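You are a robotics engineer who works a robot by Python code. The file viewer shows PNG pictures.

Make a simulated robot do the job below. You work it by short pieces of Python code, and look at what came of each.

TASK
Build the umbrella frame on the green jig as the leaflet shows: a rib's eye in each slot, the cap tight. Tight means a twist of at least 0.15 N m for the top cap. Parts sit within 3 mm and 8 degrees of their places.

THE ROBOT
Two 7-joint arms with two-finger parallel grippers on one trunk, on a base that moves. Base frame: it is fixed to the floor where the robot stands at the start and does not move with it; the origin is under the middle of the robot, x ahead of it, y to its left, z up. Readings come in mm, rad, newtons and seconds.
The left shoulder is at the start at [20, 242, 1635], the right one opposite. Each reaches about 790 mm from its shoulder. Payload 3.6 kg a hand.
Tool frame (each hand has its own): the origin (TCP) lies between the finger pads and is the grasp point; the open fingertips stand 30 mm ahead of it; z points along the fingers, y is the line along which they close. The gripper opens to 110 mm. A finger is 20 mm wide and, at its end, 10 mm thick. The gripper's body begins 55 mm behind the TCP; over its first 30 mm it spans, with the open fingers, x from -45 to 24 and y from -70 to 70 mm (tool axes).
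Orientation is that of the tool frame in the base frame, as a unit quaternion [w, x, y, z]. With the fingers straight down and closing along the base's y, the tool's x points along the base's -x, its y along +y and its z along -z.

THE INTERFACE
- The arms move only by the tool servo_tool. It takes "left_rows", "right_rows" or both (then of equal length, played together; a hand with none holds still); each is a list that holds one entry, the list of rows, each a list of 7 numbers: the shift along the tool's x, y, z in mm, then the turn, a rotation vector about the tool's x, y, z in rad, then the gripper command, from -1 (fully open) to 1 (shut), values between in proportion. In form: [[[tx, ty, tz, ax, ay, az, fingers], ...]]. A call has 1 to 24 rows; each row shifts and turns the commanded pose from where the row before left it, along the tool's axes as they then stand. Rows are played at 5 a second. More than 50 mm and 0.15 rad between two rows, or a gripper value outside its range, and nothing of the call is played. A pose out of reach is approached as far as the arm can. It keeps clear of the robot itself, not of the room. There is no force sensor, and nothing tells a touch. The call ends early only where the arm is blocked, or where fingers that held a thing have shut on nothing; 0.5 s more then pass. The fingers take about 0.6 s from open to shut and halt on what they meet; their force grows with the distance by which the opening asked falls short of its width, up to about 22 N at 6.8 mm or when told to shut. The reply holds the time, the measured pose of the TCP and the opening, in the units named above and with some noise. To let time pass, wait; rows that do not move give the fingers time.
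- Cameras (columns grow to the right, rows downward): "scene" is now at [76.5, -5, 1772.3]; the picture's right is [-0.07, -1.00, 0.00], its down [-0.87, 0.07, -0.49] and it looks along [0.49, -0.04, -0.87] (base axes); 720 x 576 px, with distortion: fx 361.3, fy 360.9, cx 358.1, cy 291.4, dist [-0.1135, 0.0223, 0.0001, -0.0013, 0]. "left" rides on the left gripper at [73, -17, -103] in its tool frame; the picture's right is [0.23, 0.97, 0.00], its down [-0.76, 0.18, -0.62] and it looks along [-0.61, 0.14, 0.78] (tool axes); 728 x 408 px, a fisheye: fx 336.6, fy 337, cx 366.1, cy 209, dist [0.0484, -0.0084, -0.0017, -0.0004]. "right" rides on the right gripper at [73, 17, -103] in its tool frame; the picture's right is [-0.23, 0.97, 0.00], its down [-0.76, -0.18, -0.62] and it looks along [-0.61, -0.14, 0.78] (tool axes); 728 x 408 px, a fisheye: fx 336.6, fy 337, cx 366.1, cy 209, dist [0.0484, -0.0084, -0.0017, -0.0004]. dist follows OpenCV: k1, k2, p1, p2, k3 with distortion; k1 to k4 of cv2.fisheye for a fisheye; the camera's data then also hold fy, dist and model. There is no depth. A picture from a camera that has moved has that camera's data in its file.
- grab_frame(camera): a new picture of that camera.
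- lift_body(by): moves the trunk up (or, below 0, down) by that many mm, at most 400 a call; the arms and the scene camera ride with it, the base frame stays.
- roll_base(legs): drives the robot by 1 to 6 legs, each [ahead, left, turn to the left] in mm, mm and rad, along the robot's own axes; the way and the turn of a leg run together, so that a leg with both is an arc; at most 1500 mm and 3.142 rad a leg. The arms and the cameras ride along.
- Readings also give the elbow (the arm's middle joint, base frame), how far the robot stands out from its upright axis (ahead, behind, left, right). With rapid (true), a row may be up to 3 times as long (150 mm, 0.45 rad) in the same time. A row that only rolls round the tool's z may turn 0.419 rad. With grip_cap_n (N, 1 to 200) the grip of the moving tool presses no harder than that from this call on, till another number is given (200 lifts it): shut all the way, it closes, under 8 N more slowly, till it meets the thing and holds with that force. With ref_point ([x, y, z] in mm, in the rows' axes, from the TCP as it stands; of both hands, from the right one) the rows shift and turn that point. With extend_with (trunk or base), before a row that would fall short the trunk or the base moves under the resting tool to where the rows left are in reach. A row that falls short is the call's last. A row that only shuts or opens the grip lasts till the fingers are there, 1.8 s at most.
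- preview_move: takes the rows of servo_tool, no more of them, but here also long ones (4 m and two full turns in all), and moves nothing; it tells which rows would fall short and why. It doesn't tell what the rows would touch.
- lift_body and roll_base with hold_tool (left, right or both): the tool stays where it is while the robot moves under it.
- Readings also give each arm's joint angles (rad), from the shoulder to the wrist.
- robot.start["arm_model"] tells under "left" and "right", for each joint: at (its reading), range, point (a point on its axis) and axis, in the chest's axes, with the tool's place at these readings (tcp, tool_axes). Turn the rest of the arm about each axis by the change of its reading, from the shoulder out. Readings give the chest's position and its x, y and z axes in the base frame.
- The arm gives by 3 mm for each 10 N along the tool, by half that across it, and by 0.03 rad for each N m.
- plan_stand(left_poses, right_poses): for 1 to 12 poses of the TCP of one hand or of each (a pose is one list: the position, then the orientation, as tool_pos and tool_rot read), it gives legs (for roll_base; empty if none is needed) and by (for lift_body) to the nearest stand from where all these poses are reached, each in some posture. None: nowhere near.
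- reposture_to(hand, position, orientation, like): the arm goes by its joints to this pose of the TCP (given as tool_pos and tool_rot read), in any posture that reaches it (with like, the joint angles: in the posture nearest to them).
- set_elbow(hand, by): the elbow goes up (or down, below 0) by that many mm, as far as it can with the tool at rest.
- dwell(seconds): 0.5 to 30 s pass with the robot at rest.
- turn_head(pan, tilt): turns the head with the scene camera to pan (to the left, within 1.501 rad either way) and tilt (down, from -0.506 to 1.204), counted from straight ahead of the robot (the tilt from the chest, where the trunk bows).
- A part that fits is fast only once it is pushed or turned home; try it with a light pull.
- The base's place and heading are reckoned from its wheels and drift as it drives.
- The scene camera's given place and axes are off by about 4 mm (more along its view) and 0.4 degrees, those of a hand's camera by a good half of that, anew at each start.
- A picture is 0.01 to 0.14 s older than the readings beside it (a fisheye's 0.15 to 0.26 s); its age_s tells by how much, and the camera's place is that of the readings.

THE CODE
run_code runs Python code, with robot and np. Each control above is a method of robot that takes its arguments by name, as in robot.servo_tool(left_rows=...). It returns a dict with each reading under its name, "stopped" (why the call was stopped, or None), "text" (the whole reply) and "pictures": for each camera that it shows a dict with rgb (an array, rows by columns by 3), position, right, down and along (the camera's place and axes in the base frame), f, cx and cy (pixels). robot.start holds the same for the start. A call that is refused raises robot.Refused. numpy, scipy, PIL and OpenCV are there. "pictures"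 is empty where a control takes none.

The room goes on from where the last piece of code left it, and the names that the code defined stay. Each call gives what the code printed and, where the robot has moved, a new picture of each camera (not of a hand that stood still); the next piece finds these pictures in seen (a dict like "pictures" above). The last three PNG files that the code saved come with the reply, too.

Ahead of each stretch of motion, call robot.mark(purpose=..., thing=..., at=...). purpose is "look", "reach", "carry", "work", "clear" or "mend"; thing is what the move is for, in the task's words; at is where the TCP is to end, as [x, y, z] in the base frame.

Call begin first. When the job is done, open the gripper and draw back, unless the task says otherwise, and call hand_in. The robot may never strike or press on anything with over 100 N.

Request:
begin()

```text
The code runs in /workdir/runs/start0.
time_s: 0.0
left_tool_pos: [394.3, 120.5, 1149.8]
left_tool_rot: [-0.001, -0.001, 1.0, 0.0]
left_finger_gap: 110.1
left_joint angles: [0.22, -0.11, -0.262, 1.433, 0.649, -2.063, 0.97]
left_elbow: [114.4, 204.2, 1340.9]
right_tool_pos: [377.2, -164.4, 1128.8]
right_tool_rot: [0.001, 0.0, 1.0, -0.001]
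right_finger_gap: 109.8
right_joint angles: [0.145, -0.038, -0.201, 1.482, 0.653, -2.0, 0.866]
right_elbow: [94.1, -220.7, 1333.7]
trunk travel left (down, up): [-748.0, 15.0]
robot x, y, heading: [-0.6, -3.2, -0.002]
stands out: [453.0, 270.0, 301.0, 297.0]
chest position: [0.9, 0.3, 1634.8]
chest axes: [[1.0, 0.0, 0.0001], [0.0, 1.0, 0.0], [-0.0001, 0.0, 1.0]]
head pan, tilt: [-0.075, 1.063]
at 0 s; pictures: scene, right, left
```

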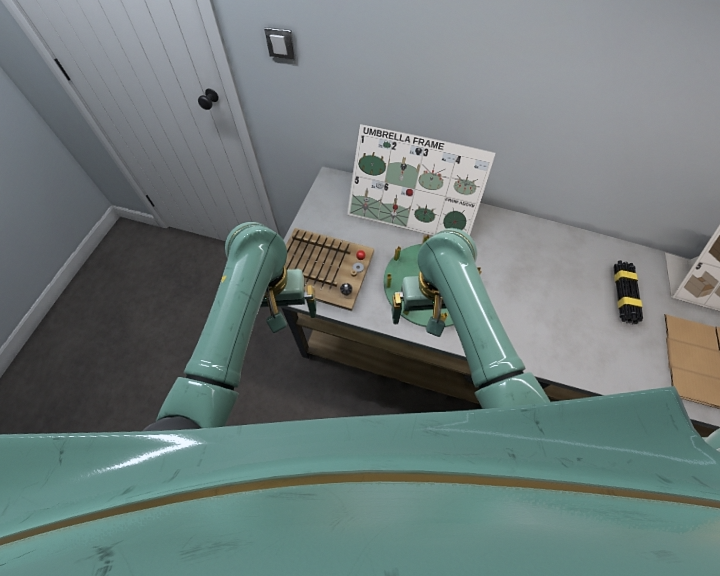

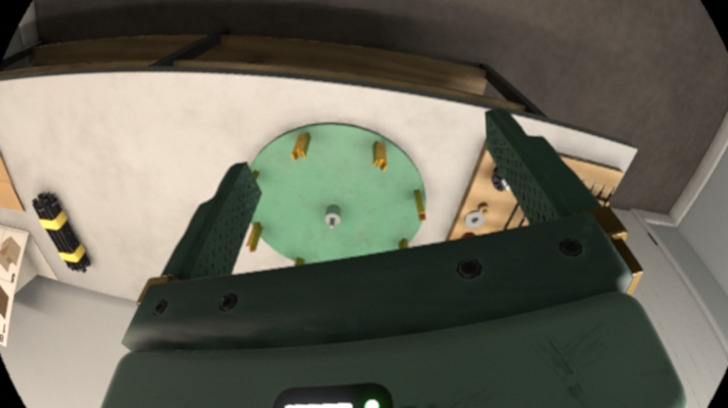

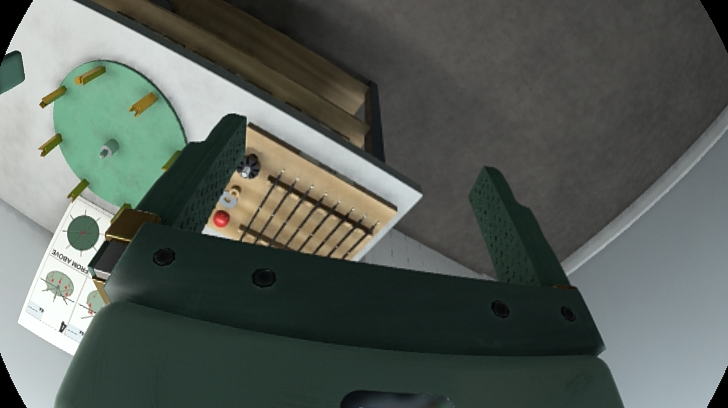

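```python
import cv2, json
from PIL import Image
S=robot.start
print(S.keys())
print(S['text'])
print(S['arm_model'])
def crop(p,box,sc,name):
    im=Image.fromarray(p['rgb'] if isinstance(p,dict) else p).crop(box)
    im=im.resize((int(im.width*sc),int(im.height*sc)),Image.BICUBIC); im.save(name)
P=S['pictures']
print({k:{a:b for a,b in v.items() if a!='rgb'} for k,v in P.items()})
crop(P['scene'],(340,115,505,245),7,'a.png')
crop(P['scene'],(270,215,490,335),5,'b.png')
```

```text
dict_keys(['stopped', 'text', 'time_s', 'left_tool_pos', 'left_tool_rot', 'left_finger_gap', 'left_joint angles', 'left_elbow', 'right_tool_pos', 'right_tool_rot', 'right_finger_gap', 'right_joint angles', 'right_elbow', 'trunk travel left (down, up)', 'robot x, y, heading', 'stands out', 'chest position', 'chest axes', 'head pan, tilt', 'pictures', 'arm_model'])
time_s: 0.0
left_tool_pos: [394.3, 120.5, 1149.8]
left_tool_rot: [-0.001, -0.001, 1.0, 0.0]
left_finger_gap: 110.1
left_joint angles: [0.22, -0.11, -0.262, 1.433, 0.649, -2.063, 0.97]
left_elbow: [114.4, 204.2, 1340.9]
right_tool_pos: [377.2, -164.4, 1128.8]
right_tool_rot: [0.001, 0.0, 1.0, -0.001]
right_finger_gap: 109.8
right_joint angles: [0.145, -0.038, -0.201, 1.482, 0.653, -2.0, 0.866]
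right_elbow: [94.1, -220.7, 1333.7]
trunk travel left (down, up): [-748.0, 15.0]
robot x, y, heading: [-0.6, -3.2, -0.002]
stands out: [453.0, 270.0, 301.0, 297.0]
chest position: [0.9, 0.3, 1634.8]
chest axes: [[1.0, 0.0, 0.0001], [0.0, 1.0, 0.0], [-0.0001, 0.0, 1.0]]
head pan, tilt: [-0.075, 1.063]
{'left': {'at': [0.22044, -0.11065, -0.2611, 1.43326, 0.64856, -2.0628, 0.97023], 'range': [[-1.15192, 2.96706], [-0.40143, 2.56563], [-2.56563, 2.56563], [0.03491, 2.51327], [-2.86234, 2.86234], [-2.86234, 2.86234], [-3.00197, 3.00197]], 'point': [[19.5, 173.7, 0.3], [19.5, 241.7, 0.3], [39.9, 231.4, -90.5], [114.7, 199.8, -295.3], [205.5, 172.9, -314.7], [393.0, 120.1, -294.3], [393.0, 120.1, -349.3]], 'axis': [[0.0, -1.0, 0.0], [0.9757, 0.0, 0.219], [-0.2176, 0.1104, 0.9698], [-0.2752, -0.9602, 0.0475], [-0.9574, 0.2693, -0.1041], [-0.7144, -0.4892, 0.5003], [0.0001, 0.0002, 1.0]], 'slides': [False, False, False, False, False, False, False], 'tcp': [393.0, 120.1, -484.3], 'tool_axes': [[-1.0, 0.0001, 0.0001], [0.0001, 1.0, -0.0002], [-0.0001, -0.0002, -1.0]]}, 'right': {'at': [0.14539, -0.0391, -0.19984, 1.48266, 0.6531, -2.00085, 0.86499], 'range': [[-1.15192, 2.96706], [-0.40143, 2.56563], [-2.56563, 2.56563], [0.03491, 2.51327], [-2.86234, 2.86234], [-2.86234, 2.86234], [-3.00197, 3.00197]], 'point': [[19.5, -173.6, 0.3], [19.5, -241.7, 0.3], [33.1, -238.0, -92.3], [93.0, -223.7, -303.8], [184.8, -204.6, -327.2], [376.3, -165.2, -315.0], [376.3, -165.2, -370.0]], 'axis': [[0.0, -1.0, 0.0], [-0.9894, 0.0, -0.1452], [0.1451, 0.0391, -0.9887], [0.202, -0.9793, -0.0091], [0.9776, 0.201, 0.0623], [0.659, -0.5617, -0.5002], [-0.0001, 0.0, -1.0]], 'slides': [False, False, False, False, False, False, False], 'tcp': [376.3, -165.2, -505.0], 'tool_axes': [[-1.0, 0.0, 0.0001], [0.0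, 1.0, 0.0], [-0.0001, 0.0, -1.0]]}}
{'scene': {'position': array([  76.5,   -5. , 1772.3]), 'right': array([-0.0748, -0.9972,  0.    ]), 'down': array([-0.8712,  0.0653, -0.4866]), 'along': array([ 0.4852, -0.0364, -0.8736]), 'f': 361.3, 'cx': 358.1, 'cy': 291.4, 'fy': 360.9, 'dist': array([-1.135e-01,  2.230e-02,  1.000e-04, -1.300e-03,  0.000e+00]), 'model': 'radial', 'age_s': 0.076}, 'right': {'position': array([ 303.5, -148.2, 1231.4]), 'right': array([0.2268, 0.9739, 0.002 ]), 'down': array([ 0.7611, -0.1786,  0.6236]), 'along': array([ 0.6077, -0.1399, -0.7818]), 'f': 336.6, 'cx': 366.1, 'cy': 209.0, 'fy': 337.0, 'dist': array([ 0.0484, -0.0084, -0.0017, -0.0004]), 'model': 'fisheye', 'age_s': 0.213}, 'left': {'position': array([ 322.3,  101. , 1252. ]), 'right': array([-0.2272,  0.9739, -0.0015]), 'down': array([0.7616, 0.1787, 0.6228]), 'along': array([ 0.6069,  0.1404, -0.7824]), 'f': 336.6, 'cx': 366.1, 'cy': 209.0, 'fy': 337.0, 'dist': array([ 0.0484, -0.0084, -0.0017, -0.0004]), 'model': 'fisheye', 'age_s': 0.182}}
at 0 s; pictures: a.png, b.png
```

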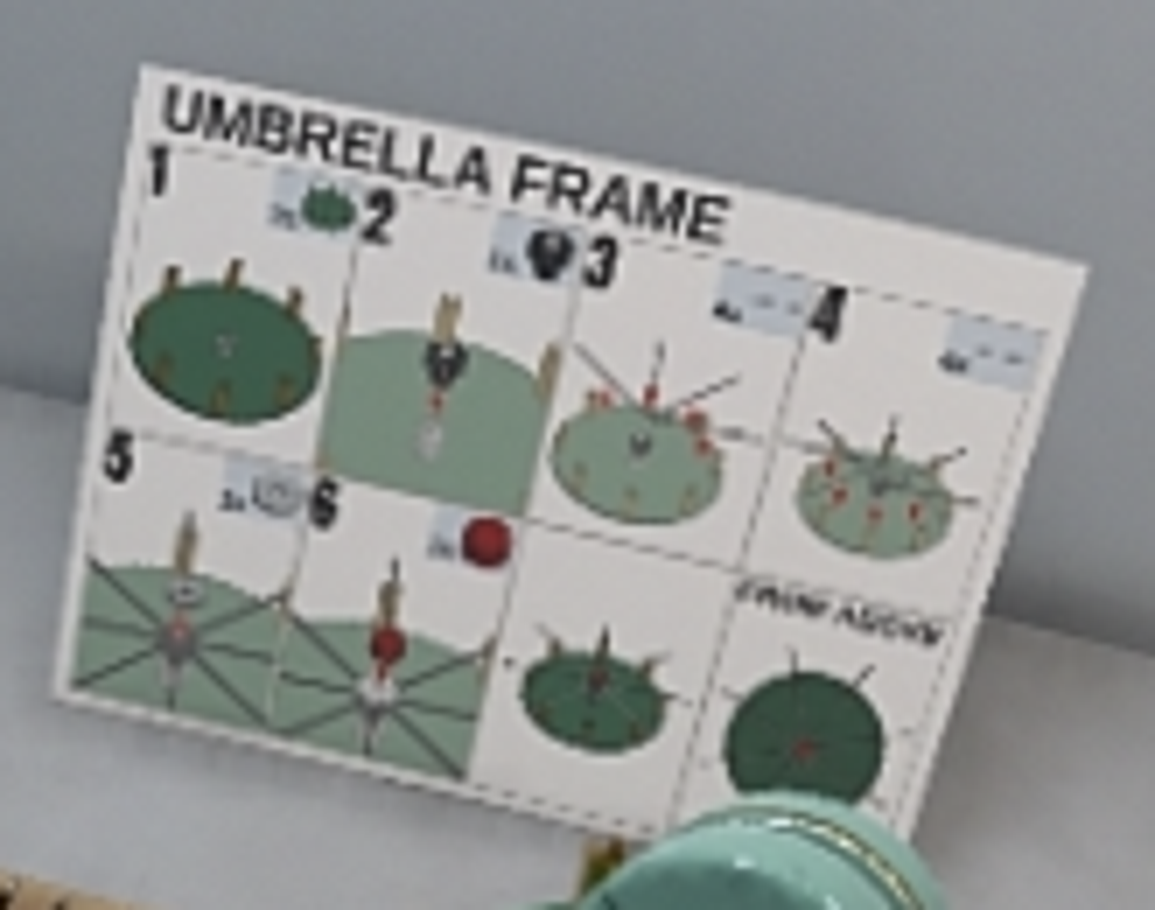

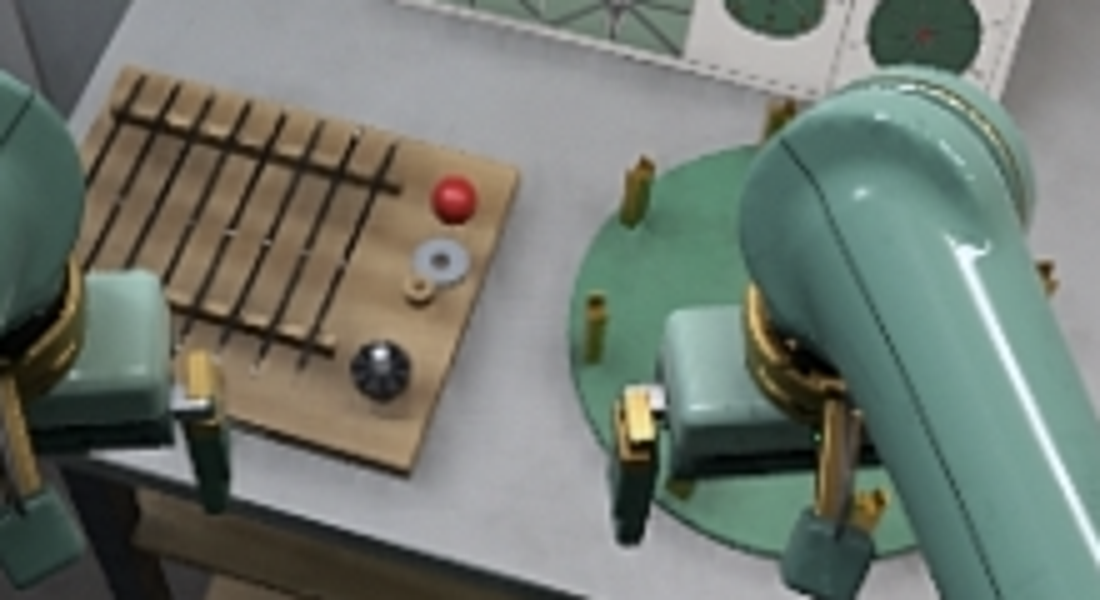

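```python
from scipy.spatial.transform import Rotation as R
def K(p): return np.array([[p['f'],0,p['cx']],[0,p.get('fy',p['f']),p['cy']],[0,0,1.]])
def Rc(p):
    M=np.array([p['right'],p['down'],p['along']]).T
    u,s,v=np.linalg.svd(M); return u@v
def ray(p,uv):
    uv=np.array(uv,float).reshape(-1,1,2)
    if p['model']=='fisheye': n=cv2.fisheye.undistortPoints(uv,K(p),np.array(p['dist'],float))
    else: n=cv2.undistortPointsIter(uv,K(p),np.array(p['dist'],float),None,None,(3,100,1e-9))
    n=n.reshape(-1,2); d=np.c_[n,np.ones(len(n))]@Rc(p).T
    d/=np.linalg.norm(d,axis=1)[:,None]
    return d[0] if len(d)==1 else d
def proj(p,X):
    X=np.array(X,float).reshape(-1,3); c=(X-p['position'])@Rc(p)
    if p['model']=='fisheye': u,_=cv2.fisheye.projectPoints(c.reshape(-1,1,3),np.zeros(3),np.zeros(3),K(p),np.array(p['dist'],float))
    else: u,_=cv2.projectPoints(c.reshape(-1,1,3),np.zeros(3),np.zeros(3),K(p),np.array(p['dist'],float))
    u=u.reshape(-1,2); return u[0] if len(u)==1 else u
def onz(p,uv,z):
    d=ray(p,uv); o=np.array(p['position'])
    if d.ndim==1: return o+d*(z-o[2])/d[2]
    return o+d*((z-o[2])/d[:,2])[:,None]
def tri(*obs):
    A=np.zeros((3,3));b=np.zeros(3)
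    for p,uv in obs:
        d=ray(p,uv);M=np.eye(3)-np.outer(d,d);A+=M;b+=M@p['position']
    X=np.linalg.solve(A,b)
    return X,[np.round(proj(p,X)-uv,1) for p,uv in obs]
np.set_printoptions(precision=2,suppress=True)
def zoom(p,box,sc,name,grid=10,pts=None):
    rgb=p['rgb'] if isinstance(p,dict) else p
    x0,y0,x1,y1=box
    M=np.array([[sc,0,-x0*sc],[0,sc,-y0*sc]],float)
    im=cv2.warpAffine(np.ascontiguousarray(rgb),M,(int((x1-x0)*sc),int((y1-y0)*sc)),flags=cv2.INTER_CUBIC)
    im=np.clip(im,0,255).astype(np.uint8)
    if grid:
        for x in range(int(np.ceil(x0/grid))*grid,x1,grid):
            cv2.line(im,(int((x-x0)*sc),0),(int((x-x0)*sc),8),(255,0,255),1); cv2.putText(im,str(x),(int((x-x0)*sc)-12,20),0,0.38,(255,0,255),1)
        for y in range(int(np.ceil(y0/grid))*grid,y1,grid):
            cv2.line(im,(0,int((y-y0)*sc)),(8,int((y-y0)*sc)),(255,0,255),1); cv2.putText(im,str(y),(10,int((y-y0)*sc)+4),0,0.38,(255,0,255),1)
    if pts is not None:
        for u in np.array(pts).reshape(-1,2):
            cv2.circle(im,(int(round((u[0]-x0)*sc)),int(round((u[1]-y0)*sc))),2,(0,255,255),-1)
    Image.fromarray(im).save(name)
print('cap',tri((P['scene'],(360.5,254.7)),(P['left'],(221,218))))
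print('hub',tri((P['scene'],(346,288.5)),(P['left'],(248,166))))
print('washer',tri((P['scene'],(357.8,267)),(P['left'],(227,200)),(P['right'],(474,219))))
print('post top',tri((P['right'],(333,219)),(P['left'],(104,153))))
print('table corner',tri((P['right'],(637,149)),(P['left'],(423,194))))
def avg(cam,n=8):
    fr=[robot.grab_frame(camera=cam)['pictures'][cam] for i in range(n)]
    p=dict(fr[-1]); p['rgb']=np.mean([f['rgb'].astype(np.float32) for f in fr],axis=0)
    for k in ['position','right','down','along']: p[k]=np.mean([f[k] for f in fr],axis=0)
    return p
A0={c:avg(c) for c in ['scene','left','right']}
zoom(A0['scene'],(340,115,505,245),7,'a.png')
zoom(A0['left'],(180,110,410,270),5,'b.png')
zoom(A0['right'],(230,110,530,280),4,'c.png')
```

```text
cap (array([730.39, -63.21, 828.91]), [array([0.5, 0.6]), array([0.6, 1.3])])
hub (array([598.04,  -9.53, 850.95]), [array([0.3, 0.7]), array([0.3, 1.6])])
washer (array([690.32, -52.27, 819.67]), [array([0.7, 0.7]), array([ 1.4, -0.7]), array([0.4, 2.3])])
post top (array([ 620.24, -272.95,  840.35]), [array([0.3, 2.7]), array([ 0.7, -2.4])])
table corner (array([618.19, 267.23, 800.1 ]), [array([0.1, 0.8]), array([ 0.3, -0.8])])
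at 0 s; pictures: a.png, b.png, c.png
```

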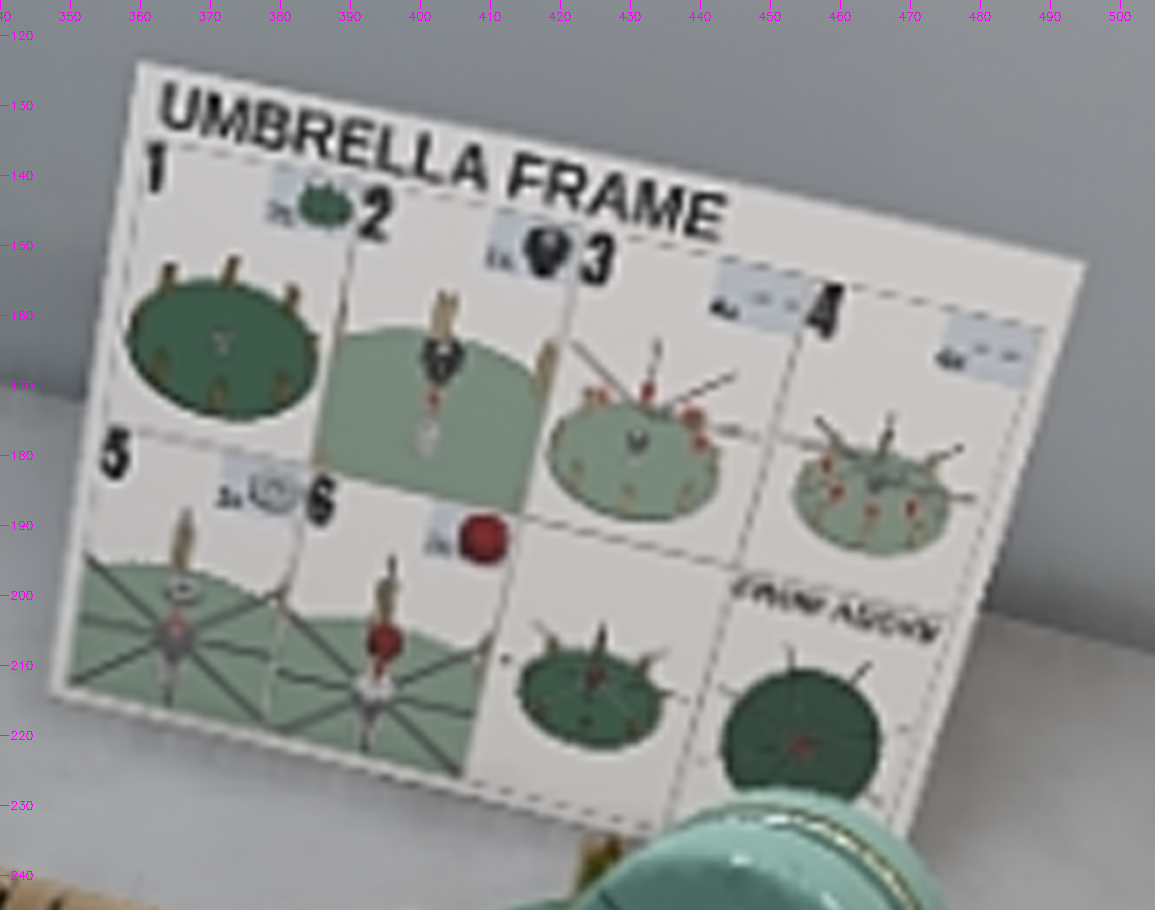

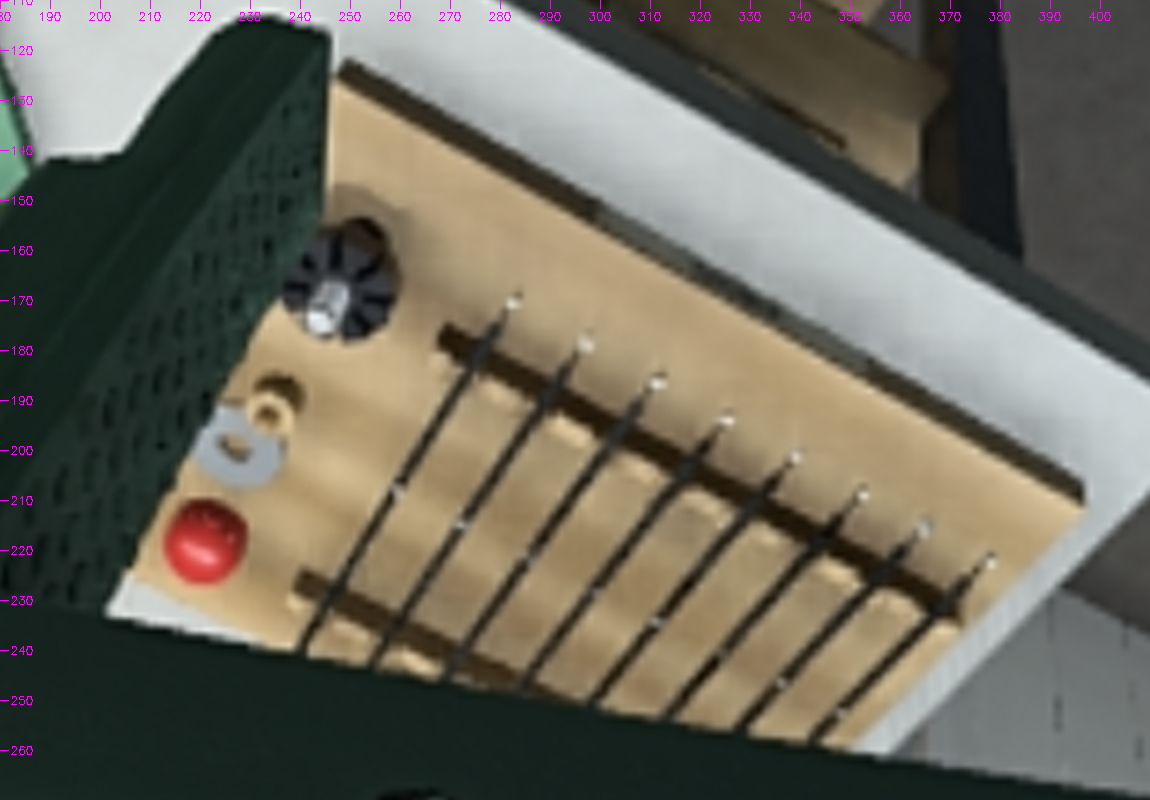

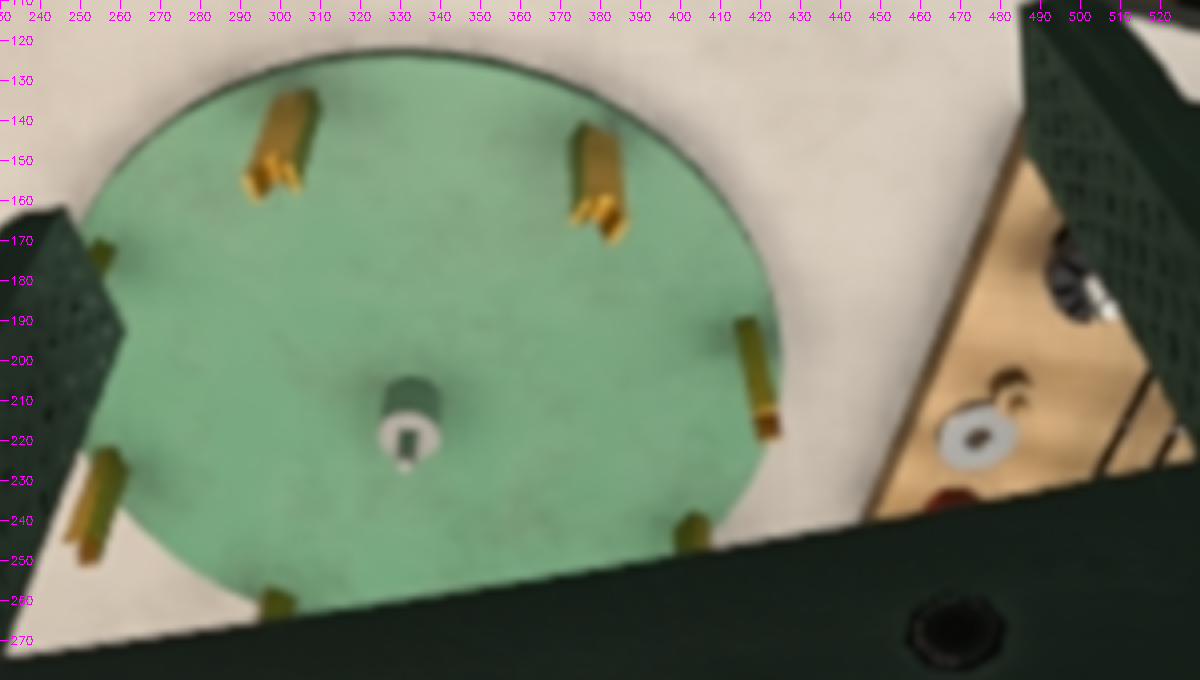

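```python
def ortho(p,z,c,half,res,name=None,ang=0,grid=50,pts=None):
    # picture: up = direction ang (base x if 0), left = +90deg
    hw,hh=half
    W=int(2*hw/res);H=int(2*hh/res)
    a=(hh-np.arange(H)*res)[:,None]+np.zeros((1,W)); l=(hw-np.arange(W)*res)[None,:]+np.zeros((H,1))
    ca,sa=np.cos(ang),np.sin(ang)
    X=np.stack([c[0]+a*ca-l*sa,c[1]+a*sa+l*ca,np.full_like(a,z)],-1)
    uv=proj(p,X.reshape(-1,3)).reshape(H,W,2).astype(np.float32)
    im=cv2.remap(np.ascontiguousarray(p['rgb']).astype(np.float32),uv[...,0],uv[...,1],cv2.INTER_CUBIC)
    im=np.clip(im,0,255).astype(np.uint8)
    if grid:
        for v in np.arange(-int(hw/grid)*grid,hw,grid):
            x=int((hw-v)/res); cv2.line(im,(x,0),(x,8),(255,0,255),1); cv2.putText(im,'%d'%(v+(c[1] if ang==0 else 0)),(x-12,20),0,0.38,(255,0,255),1)
        for v in np.arange(-int(hh/grid)*grid,hh,grid):
            y=int((hh-v)/res); cv2.line(im,(0,y),(8,y),(255,0,255),1); cv2.putText(im,'%d'%(v+(c[0] if ang==0 else 0)),(10,y+4),0,0.38,(255,0,255),1)
    if pts is not None:
        for q in pts:
            dx,dy=q[0]-c[0],q[1]-c[1]; aa=dx*ca+dy*sa; ll=-dx*sa+dy*ca
            cv2.circle(im,(int(round((hw-ll)/res)),int(round((hh-aa)/res))),2,(0,255,255),-1)
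    if name: Image.fromarray(im).save(name)
    return im
ortho(A0['scene'],800,(650,-100),(450,300),0.75,'a.png')
ortho(A0['left'],800,(650,-100),(450,300),0.75,'b.png')
ortho(A0['right'],800,(650,-100),(450,300),0.75,'c.png')
```

```text
at 0 s; pictures: a.png, b.png, c.png
```

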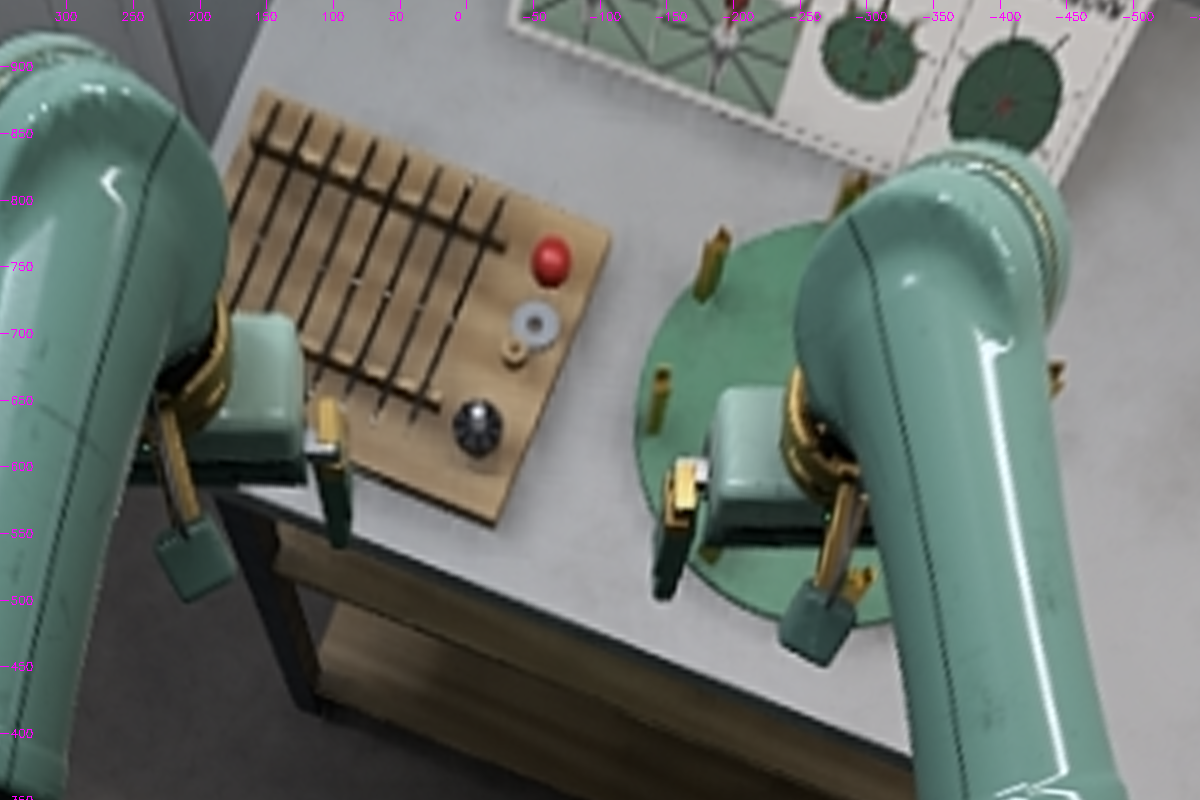

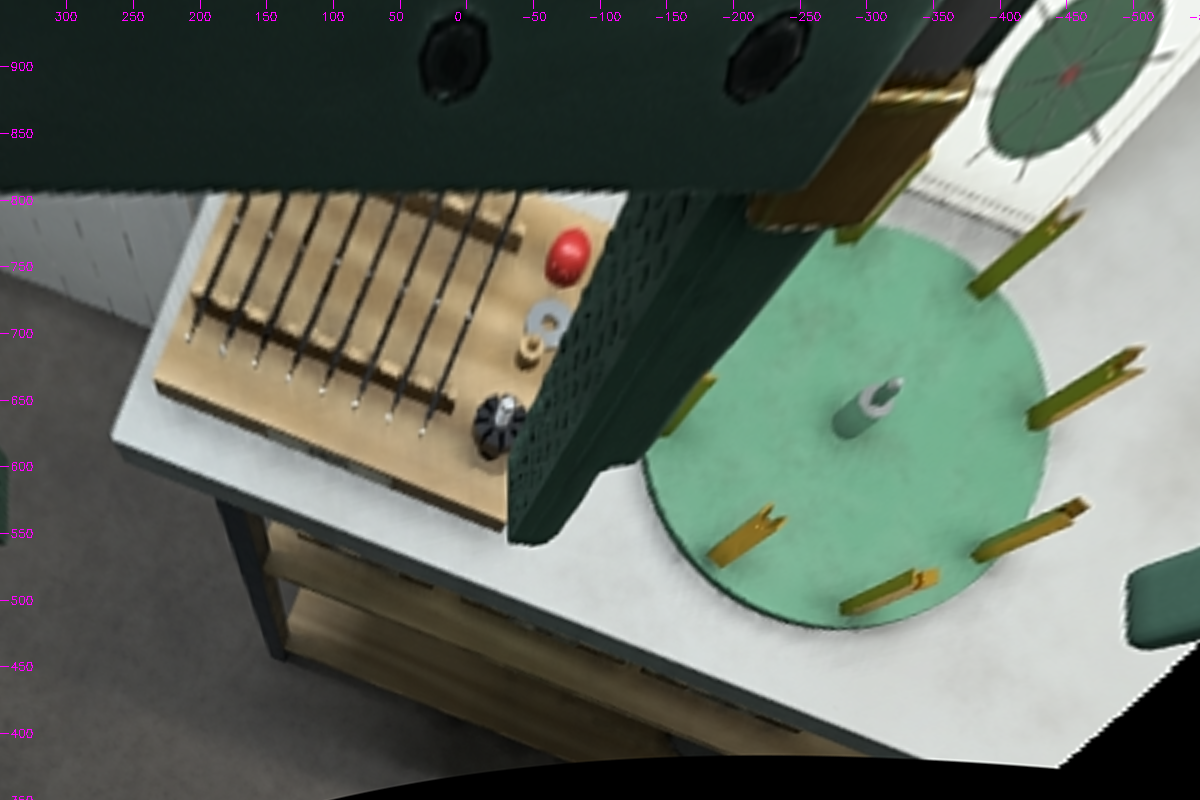

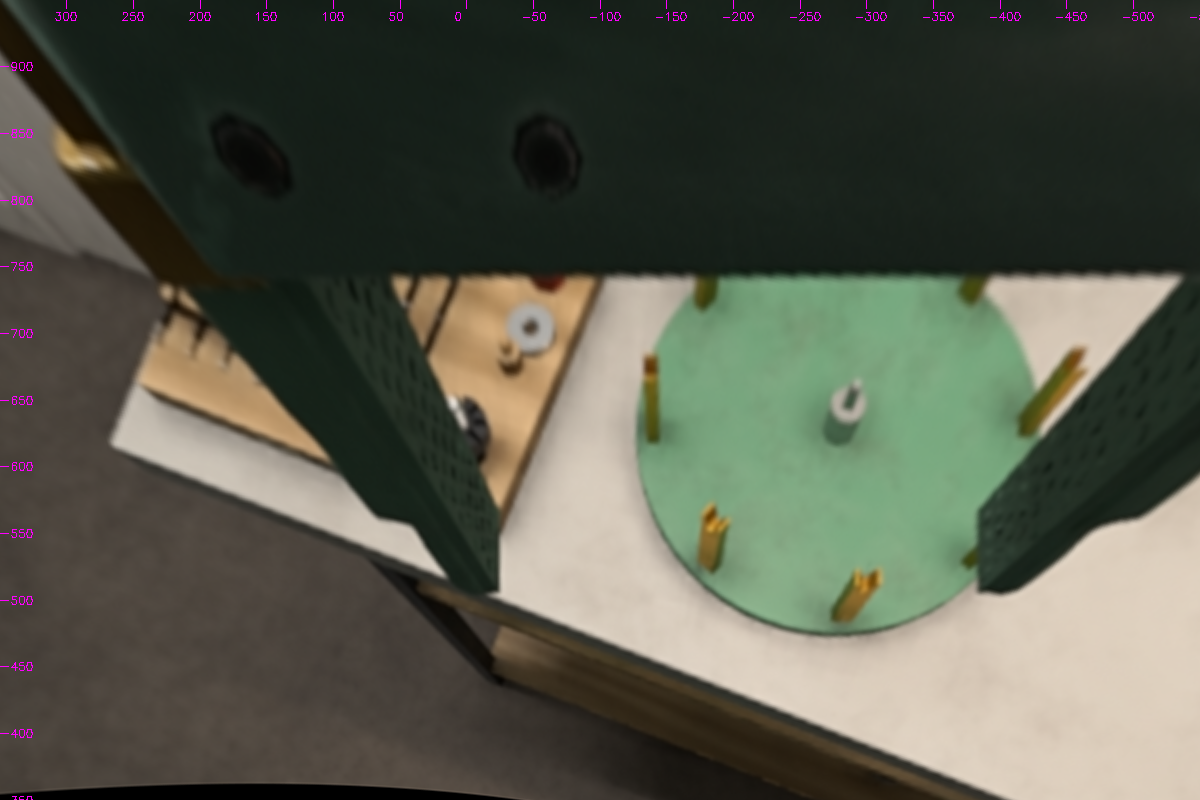

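```python
R0=np.diag([-1.,1,-1])
def Rz(a): return R.from_rotvec([0,0,a]).as_matrix()
def down(yaw): return Rz(yaw)@R0
def quat(M):
    q=R.from_matrix(M).as_quat(); return [q[3],q[0],q[1],q[2]]
def mat(q): return R.from_quat([q[1],q[2],q[3],q[0]]).as_matrix()
def pose(p,M): return [float(x) for x in list(p)+quat(M)]
h=-0.372
J=np.array([622,-278.])
L=[pose([J[0]+55*np.cos(a),J[1]+55*np.sin(a),880],down(a)) for a in np.arange(8)*np.pi/4]
L+=[pose([660,10,850],down(h)),pose([725,183,850],down(h)),pose([730,-63,850],down(h))]
r=robot.plan_stand(left_poses=L); print(r['text'])
r=robot.plan_stand(left_poses=L[8:]); print(r['text'])
r=robot.plan_stand(left_poses=L[8:],right_poses=L[:8]); print(r['text'])
r=robot.plan_stand(left_poses=[pose([800,240,850],down(0))]); print(r['text'])
r=robot.plan_stand(left_poses=[pose([700,240,850],down(0))]); print(r['text'])
r=robot.plan_stand(left_poses=[pose([600,240,850],down(0))]); print(r['text'])
r=robot.plan_stand(left_poses=[pose([500,240,850],down(0))]); print(r['text'])
for x in [500,600,700,800]:
    r=robot.preview_move(left_rows=[[[-(x-394),120,300,0,0,0,-1]]]); print(x,r['text'])
```

```text
legs: [[225.0, -225.0, 0.0]]
by: -500.0
legs: [[225.0, -75.0, 0.0]]
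by: -500.0
legs: [[225.0, -75.0, 0.0]]
by: -500.0
legs: [[300.0, 0.0, 0.0]]
by: -400.0
legs: [[150.0, 0.0, 0.0]]
by: -500.0
legs: []
by: -600.0
legs: []
by: -400.0
500 left hand would fall short: row 1 (row 1: the arm is stretched; short by 189.0 mm and 0.0 rad; the last pose is in reach with the trunk moved by -300.0 mm; with extend_with the robot looks for a place from which the rows are in reach)
600 left hand would fall short: row 1 (row 1: the arm is stretched; short by 250.0 mm and 0.0 rad; the last pose is in reach with the trunk moved by -450.0 mm; with extend_with the robot looks for a place from which the rows are in reach)
700 left hand would fall short: row 1 (row 1: the arm is stretched; short by 319.0 mm and 0.0 rad; the last pose is in reach with the trunk moved by -650.0 mm; with extend_with the robot looks for a place from which the rows are in reach)
800 left hand would fall short: row 1 (row 1: the arm is stretched; short by 396.0 mm and 0.0 rad; no clear posture reaches the last pose from here; it does with the base 300.0 mm ahead and 0.0 to the left and the trunk moved by -300.0; with extend_with the robot looks for a place from which the rows are in reach)
at 0 s; pictures: scene
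```

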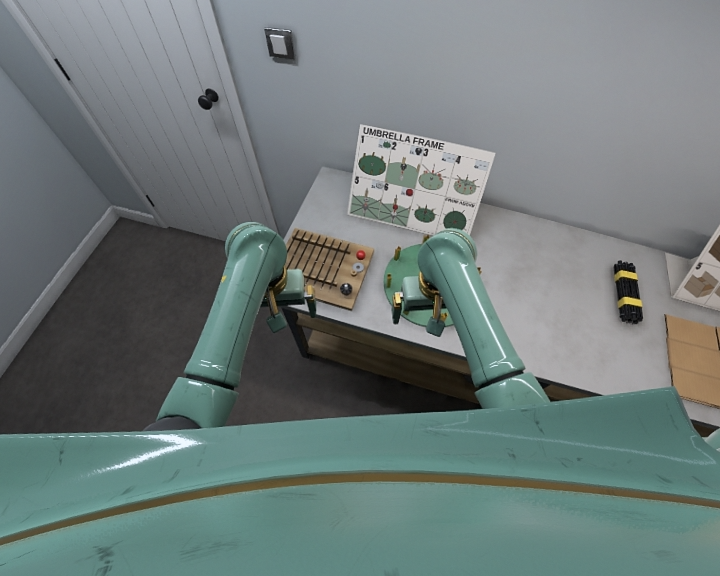

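```python
from scipy.optimize import least_squares
AM=S['arm_model']
def fk(hand,q,chest=np.zeros(3),CA=np.eye(3)):
    m=AM[hand];Rm=np.eye(3);t=np.zeros(3);pts=[]
    for i in range(7):
        p=np.array(m['point'][i]);a=np.array(m['axis'][i]);a=a/np.linalg.norm(a)
        pts.append(chest+CA@(Rm@p+t))
        Ri=R.from_rotvec(a*(q[i]-m['at'][i])).as_matrix()
        t=t+Rm@(p-Ri@p);Rm=Rm@Ri
    return chest+CA@(Rm@np.array(m['tcp'])+t),CA@Rm@np.array(m['tool_axes']).T,pts
def ik(hand,p,M,q0,chest,CA,free7=True):
    rg=np.array(AM[hand]['range']).copy()
    if free7: rg[6]=[-9,9]
    def f(q):
        a,B,_=fk(hand,q,chest,CA)
        return np.r_[a-p,200*R.from_matrix(B@M.T).as_rotvec(),0.7*(q-q0)[:6]]
    s=least_squares(f,np.clip(q0,rg[:,0]+.01,rg[:,1]-.01),bounds=(rg[:,0],rg[:,1]))
    return s.x,np.linalg.norm(s.fun[:6]),fk(hand,s.x,chest,CA)[2][3]
U=np.array([np.cos(h),np.sin(h),0]);V=np.array([-np.sin(h),np.cos(h),0])
X,e=tri((A0['left'],(377,81)),(A0['right'],(484,64)),(A0['scene'],(301,356)));print('leg foot',X,X@U,e)
for (bu,bv,d,by) in [(160,-175,0.1,-440),(160,-175,0.2,-420)]:
    ch=bu*U+bv*V+[0,0,1635+by];CA=Rz(h-d);print('stand',ch)
    q0=np.array(S['left_joint angles'])
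    for nm,p,y in [('hub',[598,-9,880],h),('rib1',[660,10,860],h),('rib8',[725,183,860],h),('washer',[690,-52,840],h),('J',[622,-278,900],h)]+[('r%d'%k,[J[0]+50*np.cos(k*np.pi/4),J[1]+50*np.sin(k*np.pi/4),885],k*np.pi/4) for k in range(-6,3)]:
        qq=q0.copy();qq[6]+=y-h
        q,e,el=ik('left',np.array(p),down(y),qq,ch,CA);print(nm,q,round(e,1),el,round(el@U))
```

```text
leg foot [703.92 235.26 -38.93] 570.2644041794284 [array([0.9, 2.4]), array([1.7, 0.9]), array([2.3, 2.3])]
stand [  85.45 -221.19 1195.  ]
hub [ 0.18  0.87 -0.08  1.86  1.83 -2.4   1.29] 0.0 [ 378.23  165.96 1000.02] 292
rib1 [ 0.43  0.31  0.4   1.54  1.4  -2.86  0.95] 0.0 [392.22  13.22 939.97] 361
rib8 [ 0.62  0.71  0.42  0.88  1.02 -2.19  0.14] 0.0 [ 447.65  103.73 1025.13] 379
washer [ 0.56  0.21  0.35  1.34  0.98 -2.52  0.69] 0.0 [411.35 -33.5  953.65] 395
J [ 0.71 -0.33  0.27  1.39  0.7  -2.72  1.05] 0.0 [ 363.58 -195.72  988.67] 410
r-6 [ 0.65 -0.31  0.35  1.51  0.67 -2.73 -3.42] 0.0 [ 355.35 -182.19  972.08] 397
r-5 [ 0.57 -0.4   0.32  1.63  0.66 -2.79 -2.59] 0.0 [ 322.28 -197.95  965.86] 372
r-4 [ 0.55 -0.4   0.21  1.59  0.76 -2.83 -1.62] 0.0 [ 316.76 -198.61  963.83] 367
r-3 [ 0.64 -0.38  0.16  1.42  0.69 -2.68 -0.85] 0.0 [ 337.52 -202.53  977.65] 388
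r-2 [ 0.76 -0.24  0.04  1.19  0.81 -2.55 -0.02] 0.0 [ 384.72 -182.95  994.48] 425
r-1 [ 0.84 -0.13 -0.    1.05  0.84 -2.43  0.69] 0.0 [ 416.81 -165.38 1011.28] 448
r0 [ 0.82 -0.09  0.05  1.09  0.86 -2.47  1.42] 0.0 [ 421.92 -149.98 1005.16] 448
r1 [ 0.73 -0.15  0.21  1.3   0.82 -2.63  2.18] 0.0 [ 397.07 -154.55  983.94] 426
r2 [ 0.65 -0.31  0.35  1.51  0.67 -2.73  2.86] 0.0 [ 355.35 -182.19  972.08] 397
stand [  85.45 -221.19 1215.  ]
hub [-0.06  0.8   0.18  1.91  1.76 -2.4   1.24] 0.0 [ 369.61  155.18 1001.51] 288
rib1 [ 0.19  0.57  0.32  1.6   1.52 -2.55  0.95] 0.0 [391.15  77.92 966.79] 336
rib8 [ 0.42  0.76  0.58  0.95  1.06 -2.17  0.13] 0.0 [ 448.05  101.43 1028.41] 381
washer [ 0.44  0.28  0.43  1.42  1.03 -2.49  0.7 ] 0.0 [410.74 -28.22 957.43] 393
J [ 0.64 -0.28  0.34  1.5   0.7  -2.72  1.02] 0.0 [ 361.46 -202.58  988.77] 410
r-6 [ 0.57 -0.25  0.42  1.6   0.69 -2.72 -3.44] 0.0 [ 354.26 -186.08  973.24] 398
r-5 [ 0.51 -0.37  0.41  1.72  0.62 -2.74 -2.66] 0.0 [ 319.43 -204.01  970.61] 372
r-4 [ 0.5  -0.39  0.32  1.68  0.62 -2.72 -1.78] 0.0 [ 309.89 -210.6   972.23] 365
r-3 [ 0.56 -0.32  0.22  1.52  0.7  -2.68 -0.87] 0.0 [ 336.01 -205.49  978.23] 388
r-2 [ 0.66 -0.18  0.11  1.31  0.81 -2.57 -0.02] 0.0 [ 382.7  -188.19  991.25] 425
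r-1 [ 0.74 -0.07  0.08  1.19  0.86 -2.48  0.71] 0.0 [ 415.97 -170.05 1004.18] 449
r0 [ 0.72 -0.03  0.14  1.23  0.88 -2.51  1.44] 0.0 [ 420.97 -155.3   999.26] 449
r1 [ 0.64 -0.1   0.3   1.41  0.82 -2.65  2.16] 0.0 [ 395.3  -161.37  982.7 ] 427
r2 [ 0.57 -0.25  0.42  1.6   0.69 -2.72  2.84] 0.0 [ 354.26 -186.08  973.24] 398
at 0 s; pictures: none, as the robot has not moved
```

```python
robot.mark(purpose='reach',thing='hub of the umbrella frame',at=[494,-354,980])
tgt=180*U-190*V; th=h-0.2
# arc leg: displacement = Vmat(th) @ [ahead,left]
Vm=np.array([[np.sin(th),-(1-np.cos(th))],[1-np.cos(th),np.sin(th)]])/th
leg=np.linalg.solve(Vm,tgt[:2]);print(tgt,leg)
r=robot.roll_base(legs=[[float(leg[0]),float(leg[1]),th]]);print(r['text'])
if not r['stopped']:
    r=robot.turn_head(pan=0.62,tilt=0.85)
    r=robot.lift_body(by=-160);print(r['text'])
```

```text
[  98.63 -242.43    0.  ] [ 165.26 -207.58]
time_s: 3.1
left_tool_pos: [494.0, -354.6, 1149.7]
left_tool_rot: [0.0, 0.281, 0.96, -0.001]
left_finger_gap: 110.1
left_joint angles: [0.241, -0.044, -0.346, 1.433, 0.738, -2.065, 1.047]
left_elbow: [314.0, -128.0, 1338.5]
right_tool_pos: [325.7, -586.5, 1129.8]
right_tool_rot: [0.0, 0.281, 0.96, 0.001]
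right_finger_gap: 109.8
right_joint angles: [0.147, -0.038, -0.201, 1.482, 0.653, -2.0, 0.864]
right_elbow: [55.5, -484.3, 1330.5]
trunk travel left (down, up): [-748.0, 15.0]
robot x, y, heading: [98.2, -239.1, -0.567]
stands out: [451.0, 321.0, 299.0, 296.0]
chest position: [96.8, -244.8, 1635.5]
chest axes: [[0.8423, -0.539, 0.0005], [0.539, 0.8423, -0.001], [0.0001, 0.0011, 1.0]]
head pan, tilt: [-0.075, 1.063]
time_s: 7.1
left_tool_pos: [492.2, -355.9, 991.6]
left_tool_rot: [-0.001, 0.281, 0.96, 0.0]
left_finger_gap: 110.1
left_joint angles: [0.239, -0.044, -0.346, 1.45, 0.74, -2.073, 1.052]
left_elbow: [316.5, -123.2, 1175.3]
right_tool_pos: [326.0, -587.9, 969.3]
right_tool_rot: [0.0, 0.281, 0.96, 0.001]
right_finger_gap: 109.8
right_joint angles: [0.143, -0.042, -0.197, 1.497, 0.653, -2.009, 0.866]
right_elbow: [57.1, -481.4, 1169.8]
trunk travel left (down, up): [-588.0, 175.0]
robot x, y, heading: [98.2, -238.8, -0.567]
stands out: [451.0, 321.0, 297.0, 297.0]
chest position: [99.5, -247.8, 1474.7]
chest axes: [[0.8425, -0.5386, -0.0086], [0.5386, 0.8425, 0.0], [0.0072, -0.0046, 1.0]]
head pan, tilt: [0.62, 0.85]
at 7 s; pictures: scene, right, left
```

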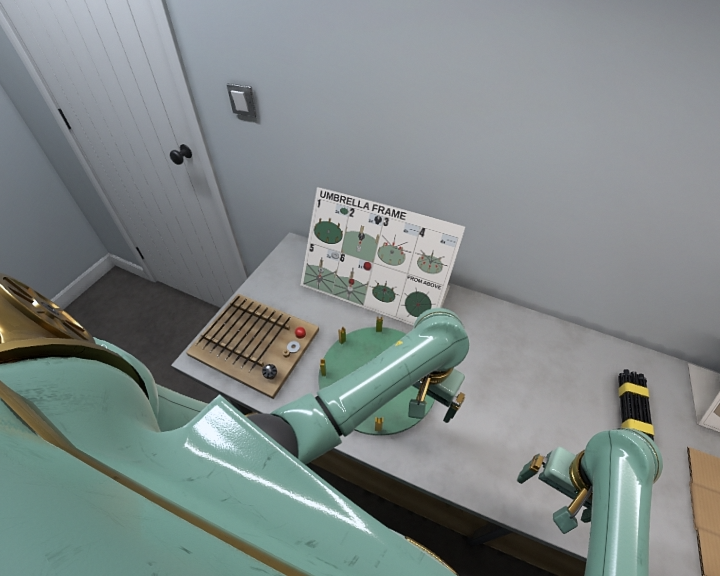

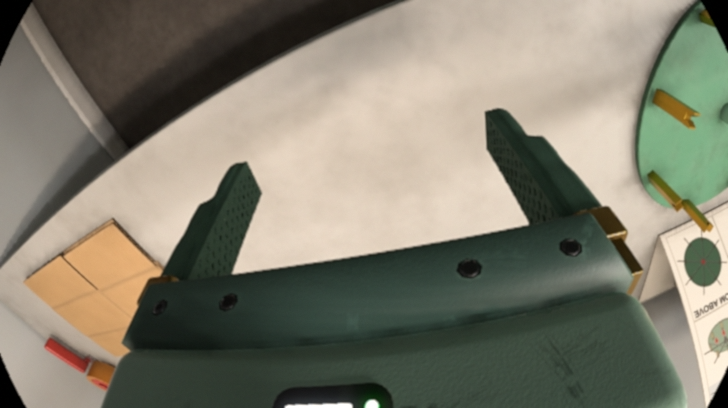

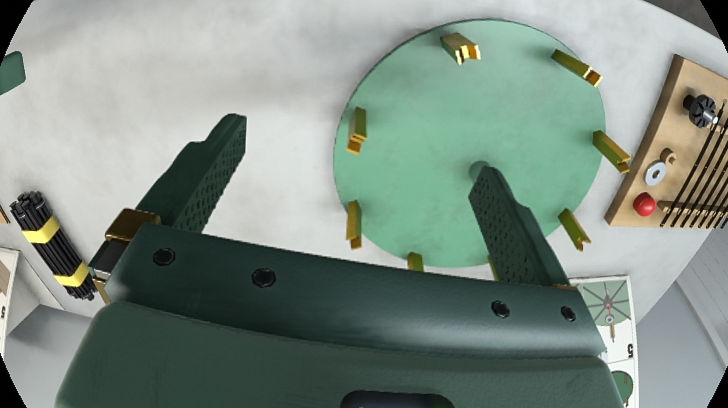

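```python
A1={c:avg(c) for c in ['scene','left','right']}
r=robot.lift_body(by=-225,hold_tool='both');print(r['text'])
A2={c:avg(c) for c in ['scene','left','right']}
zoom(A1['left'],(320,10,660,280),3.5,'b.png',20)
```

```text
time_s: 8.3
left_tool_pos: [492.9, -356.6, 991.1]
left_tool_rot: [0.0, 0.281, 0.96, 0.0]
left_finger_gap: 110.1
left_joint angles: [0.23, -0.094, -0.286, 1.562, 0.784, -2.257, 1.107]
left_elbow: [307.5, -137.7, 1143.2]
left hand out of reach, approached as far as the arm can: row 1
right_tool_pos: [327.0, -587.0, 969.8]
right_tool_rot: [0.0, 0.281, 0.96, 0.001]
right_finger_gap: 109.8
right_joint angles: [0.138, -0.091, -0.148, 1.616, 0.693, -2.182, 0.913]
right_elbow: [62.6, -470.0, 1136.8]
trunk travel left (down, up): [-555.0, 208.0]
robot x, y, heading: [98.2, -238.8, -0.567]
stands out: [452.0, 321.0, 300.0, 300.0]
chest position: [101.8, -247.9, 1440.9]
chest axes: [[0.8424, -0.5386, -0.0142], [0.5387, 0.8425, 0.0], [0.012, -0.0077, 0.9999]]
head pan, tilt: [0.62, 0.85]
at 8 s; pictures: scene, b.png
```

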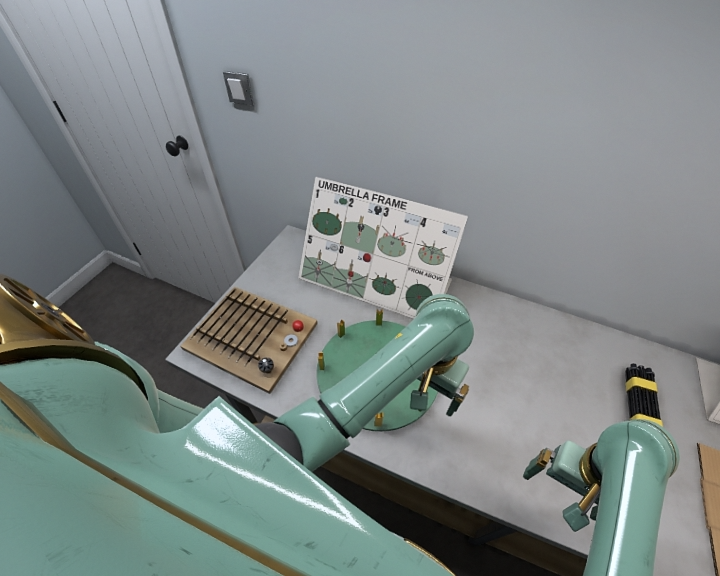

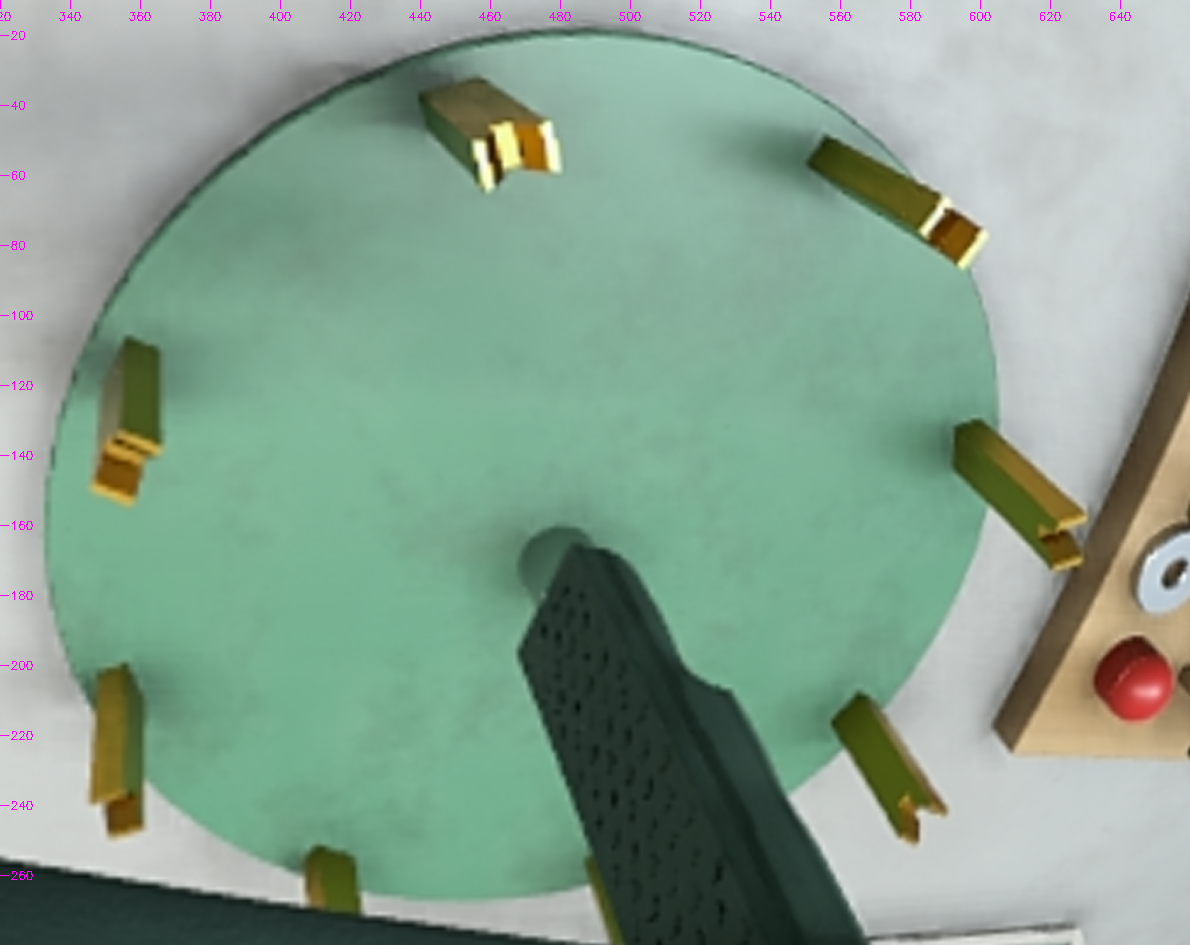

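```python
from scipy.spatial.transform import Slerp
r=robot.grab_frame(camera='scene');print(r.keys()); print(r['text'])
def prev(hand,p0,M0,p,M):
    d=M0.T@(np.array(p)-p0);w=R.from_matrix(M0.T@M).as_rotvec()
    return robot.preview_move(**{hand+'_rows':[[[*map(float,d),*map(float,w),-1]]]})['text']
p0=np.array([492.9,-356.6,991.1]);M0=down(-0.569)
for p in [[492,-356,1050],[492,-356,1150],[560,-280,990],[560,-280,1180],[620,-278,1080],[570,-278,1080],[620,-330,1080],[570,-150,980],[570,-150,1170],[590,-10,960],[590,-10,1150],[725,183,1045],[660,10,1045]]:
    print(p,prev('left',p0,M0,p,down(h)))
zoom(A2['scene'],(292,170,472,325),6.5,'a.png')
zoom(A1['left'],(620,80,728,230),7,'b.png')
```

```text
dict_keys(['stopped', 'text', 'taken', 'pictures'])
taken
[492, -356, 1050] every row is in reach
[492, -356, 1150] every row is in reach
[560, -280, 990] every row is in reach
[560, -280, 1180] every row is in reach
[620, -278, 1080] every row is in reach
[570, -278, 1080] every row is in reach
[620, -330, 1080] every row is in reach
[570, -150, 980] every row is in reach
[570, -150, 1170] every row is in reach
[590, -10, 960] every row is in reach
[590, -10, 1150] every row is in reach
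[725, 183, 1045] every row is in reach
[660, 10, 1045] every row is in reach
at 8 s; pictures: scene, a.png, b.png
```

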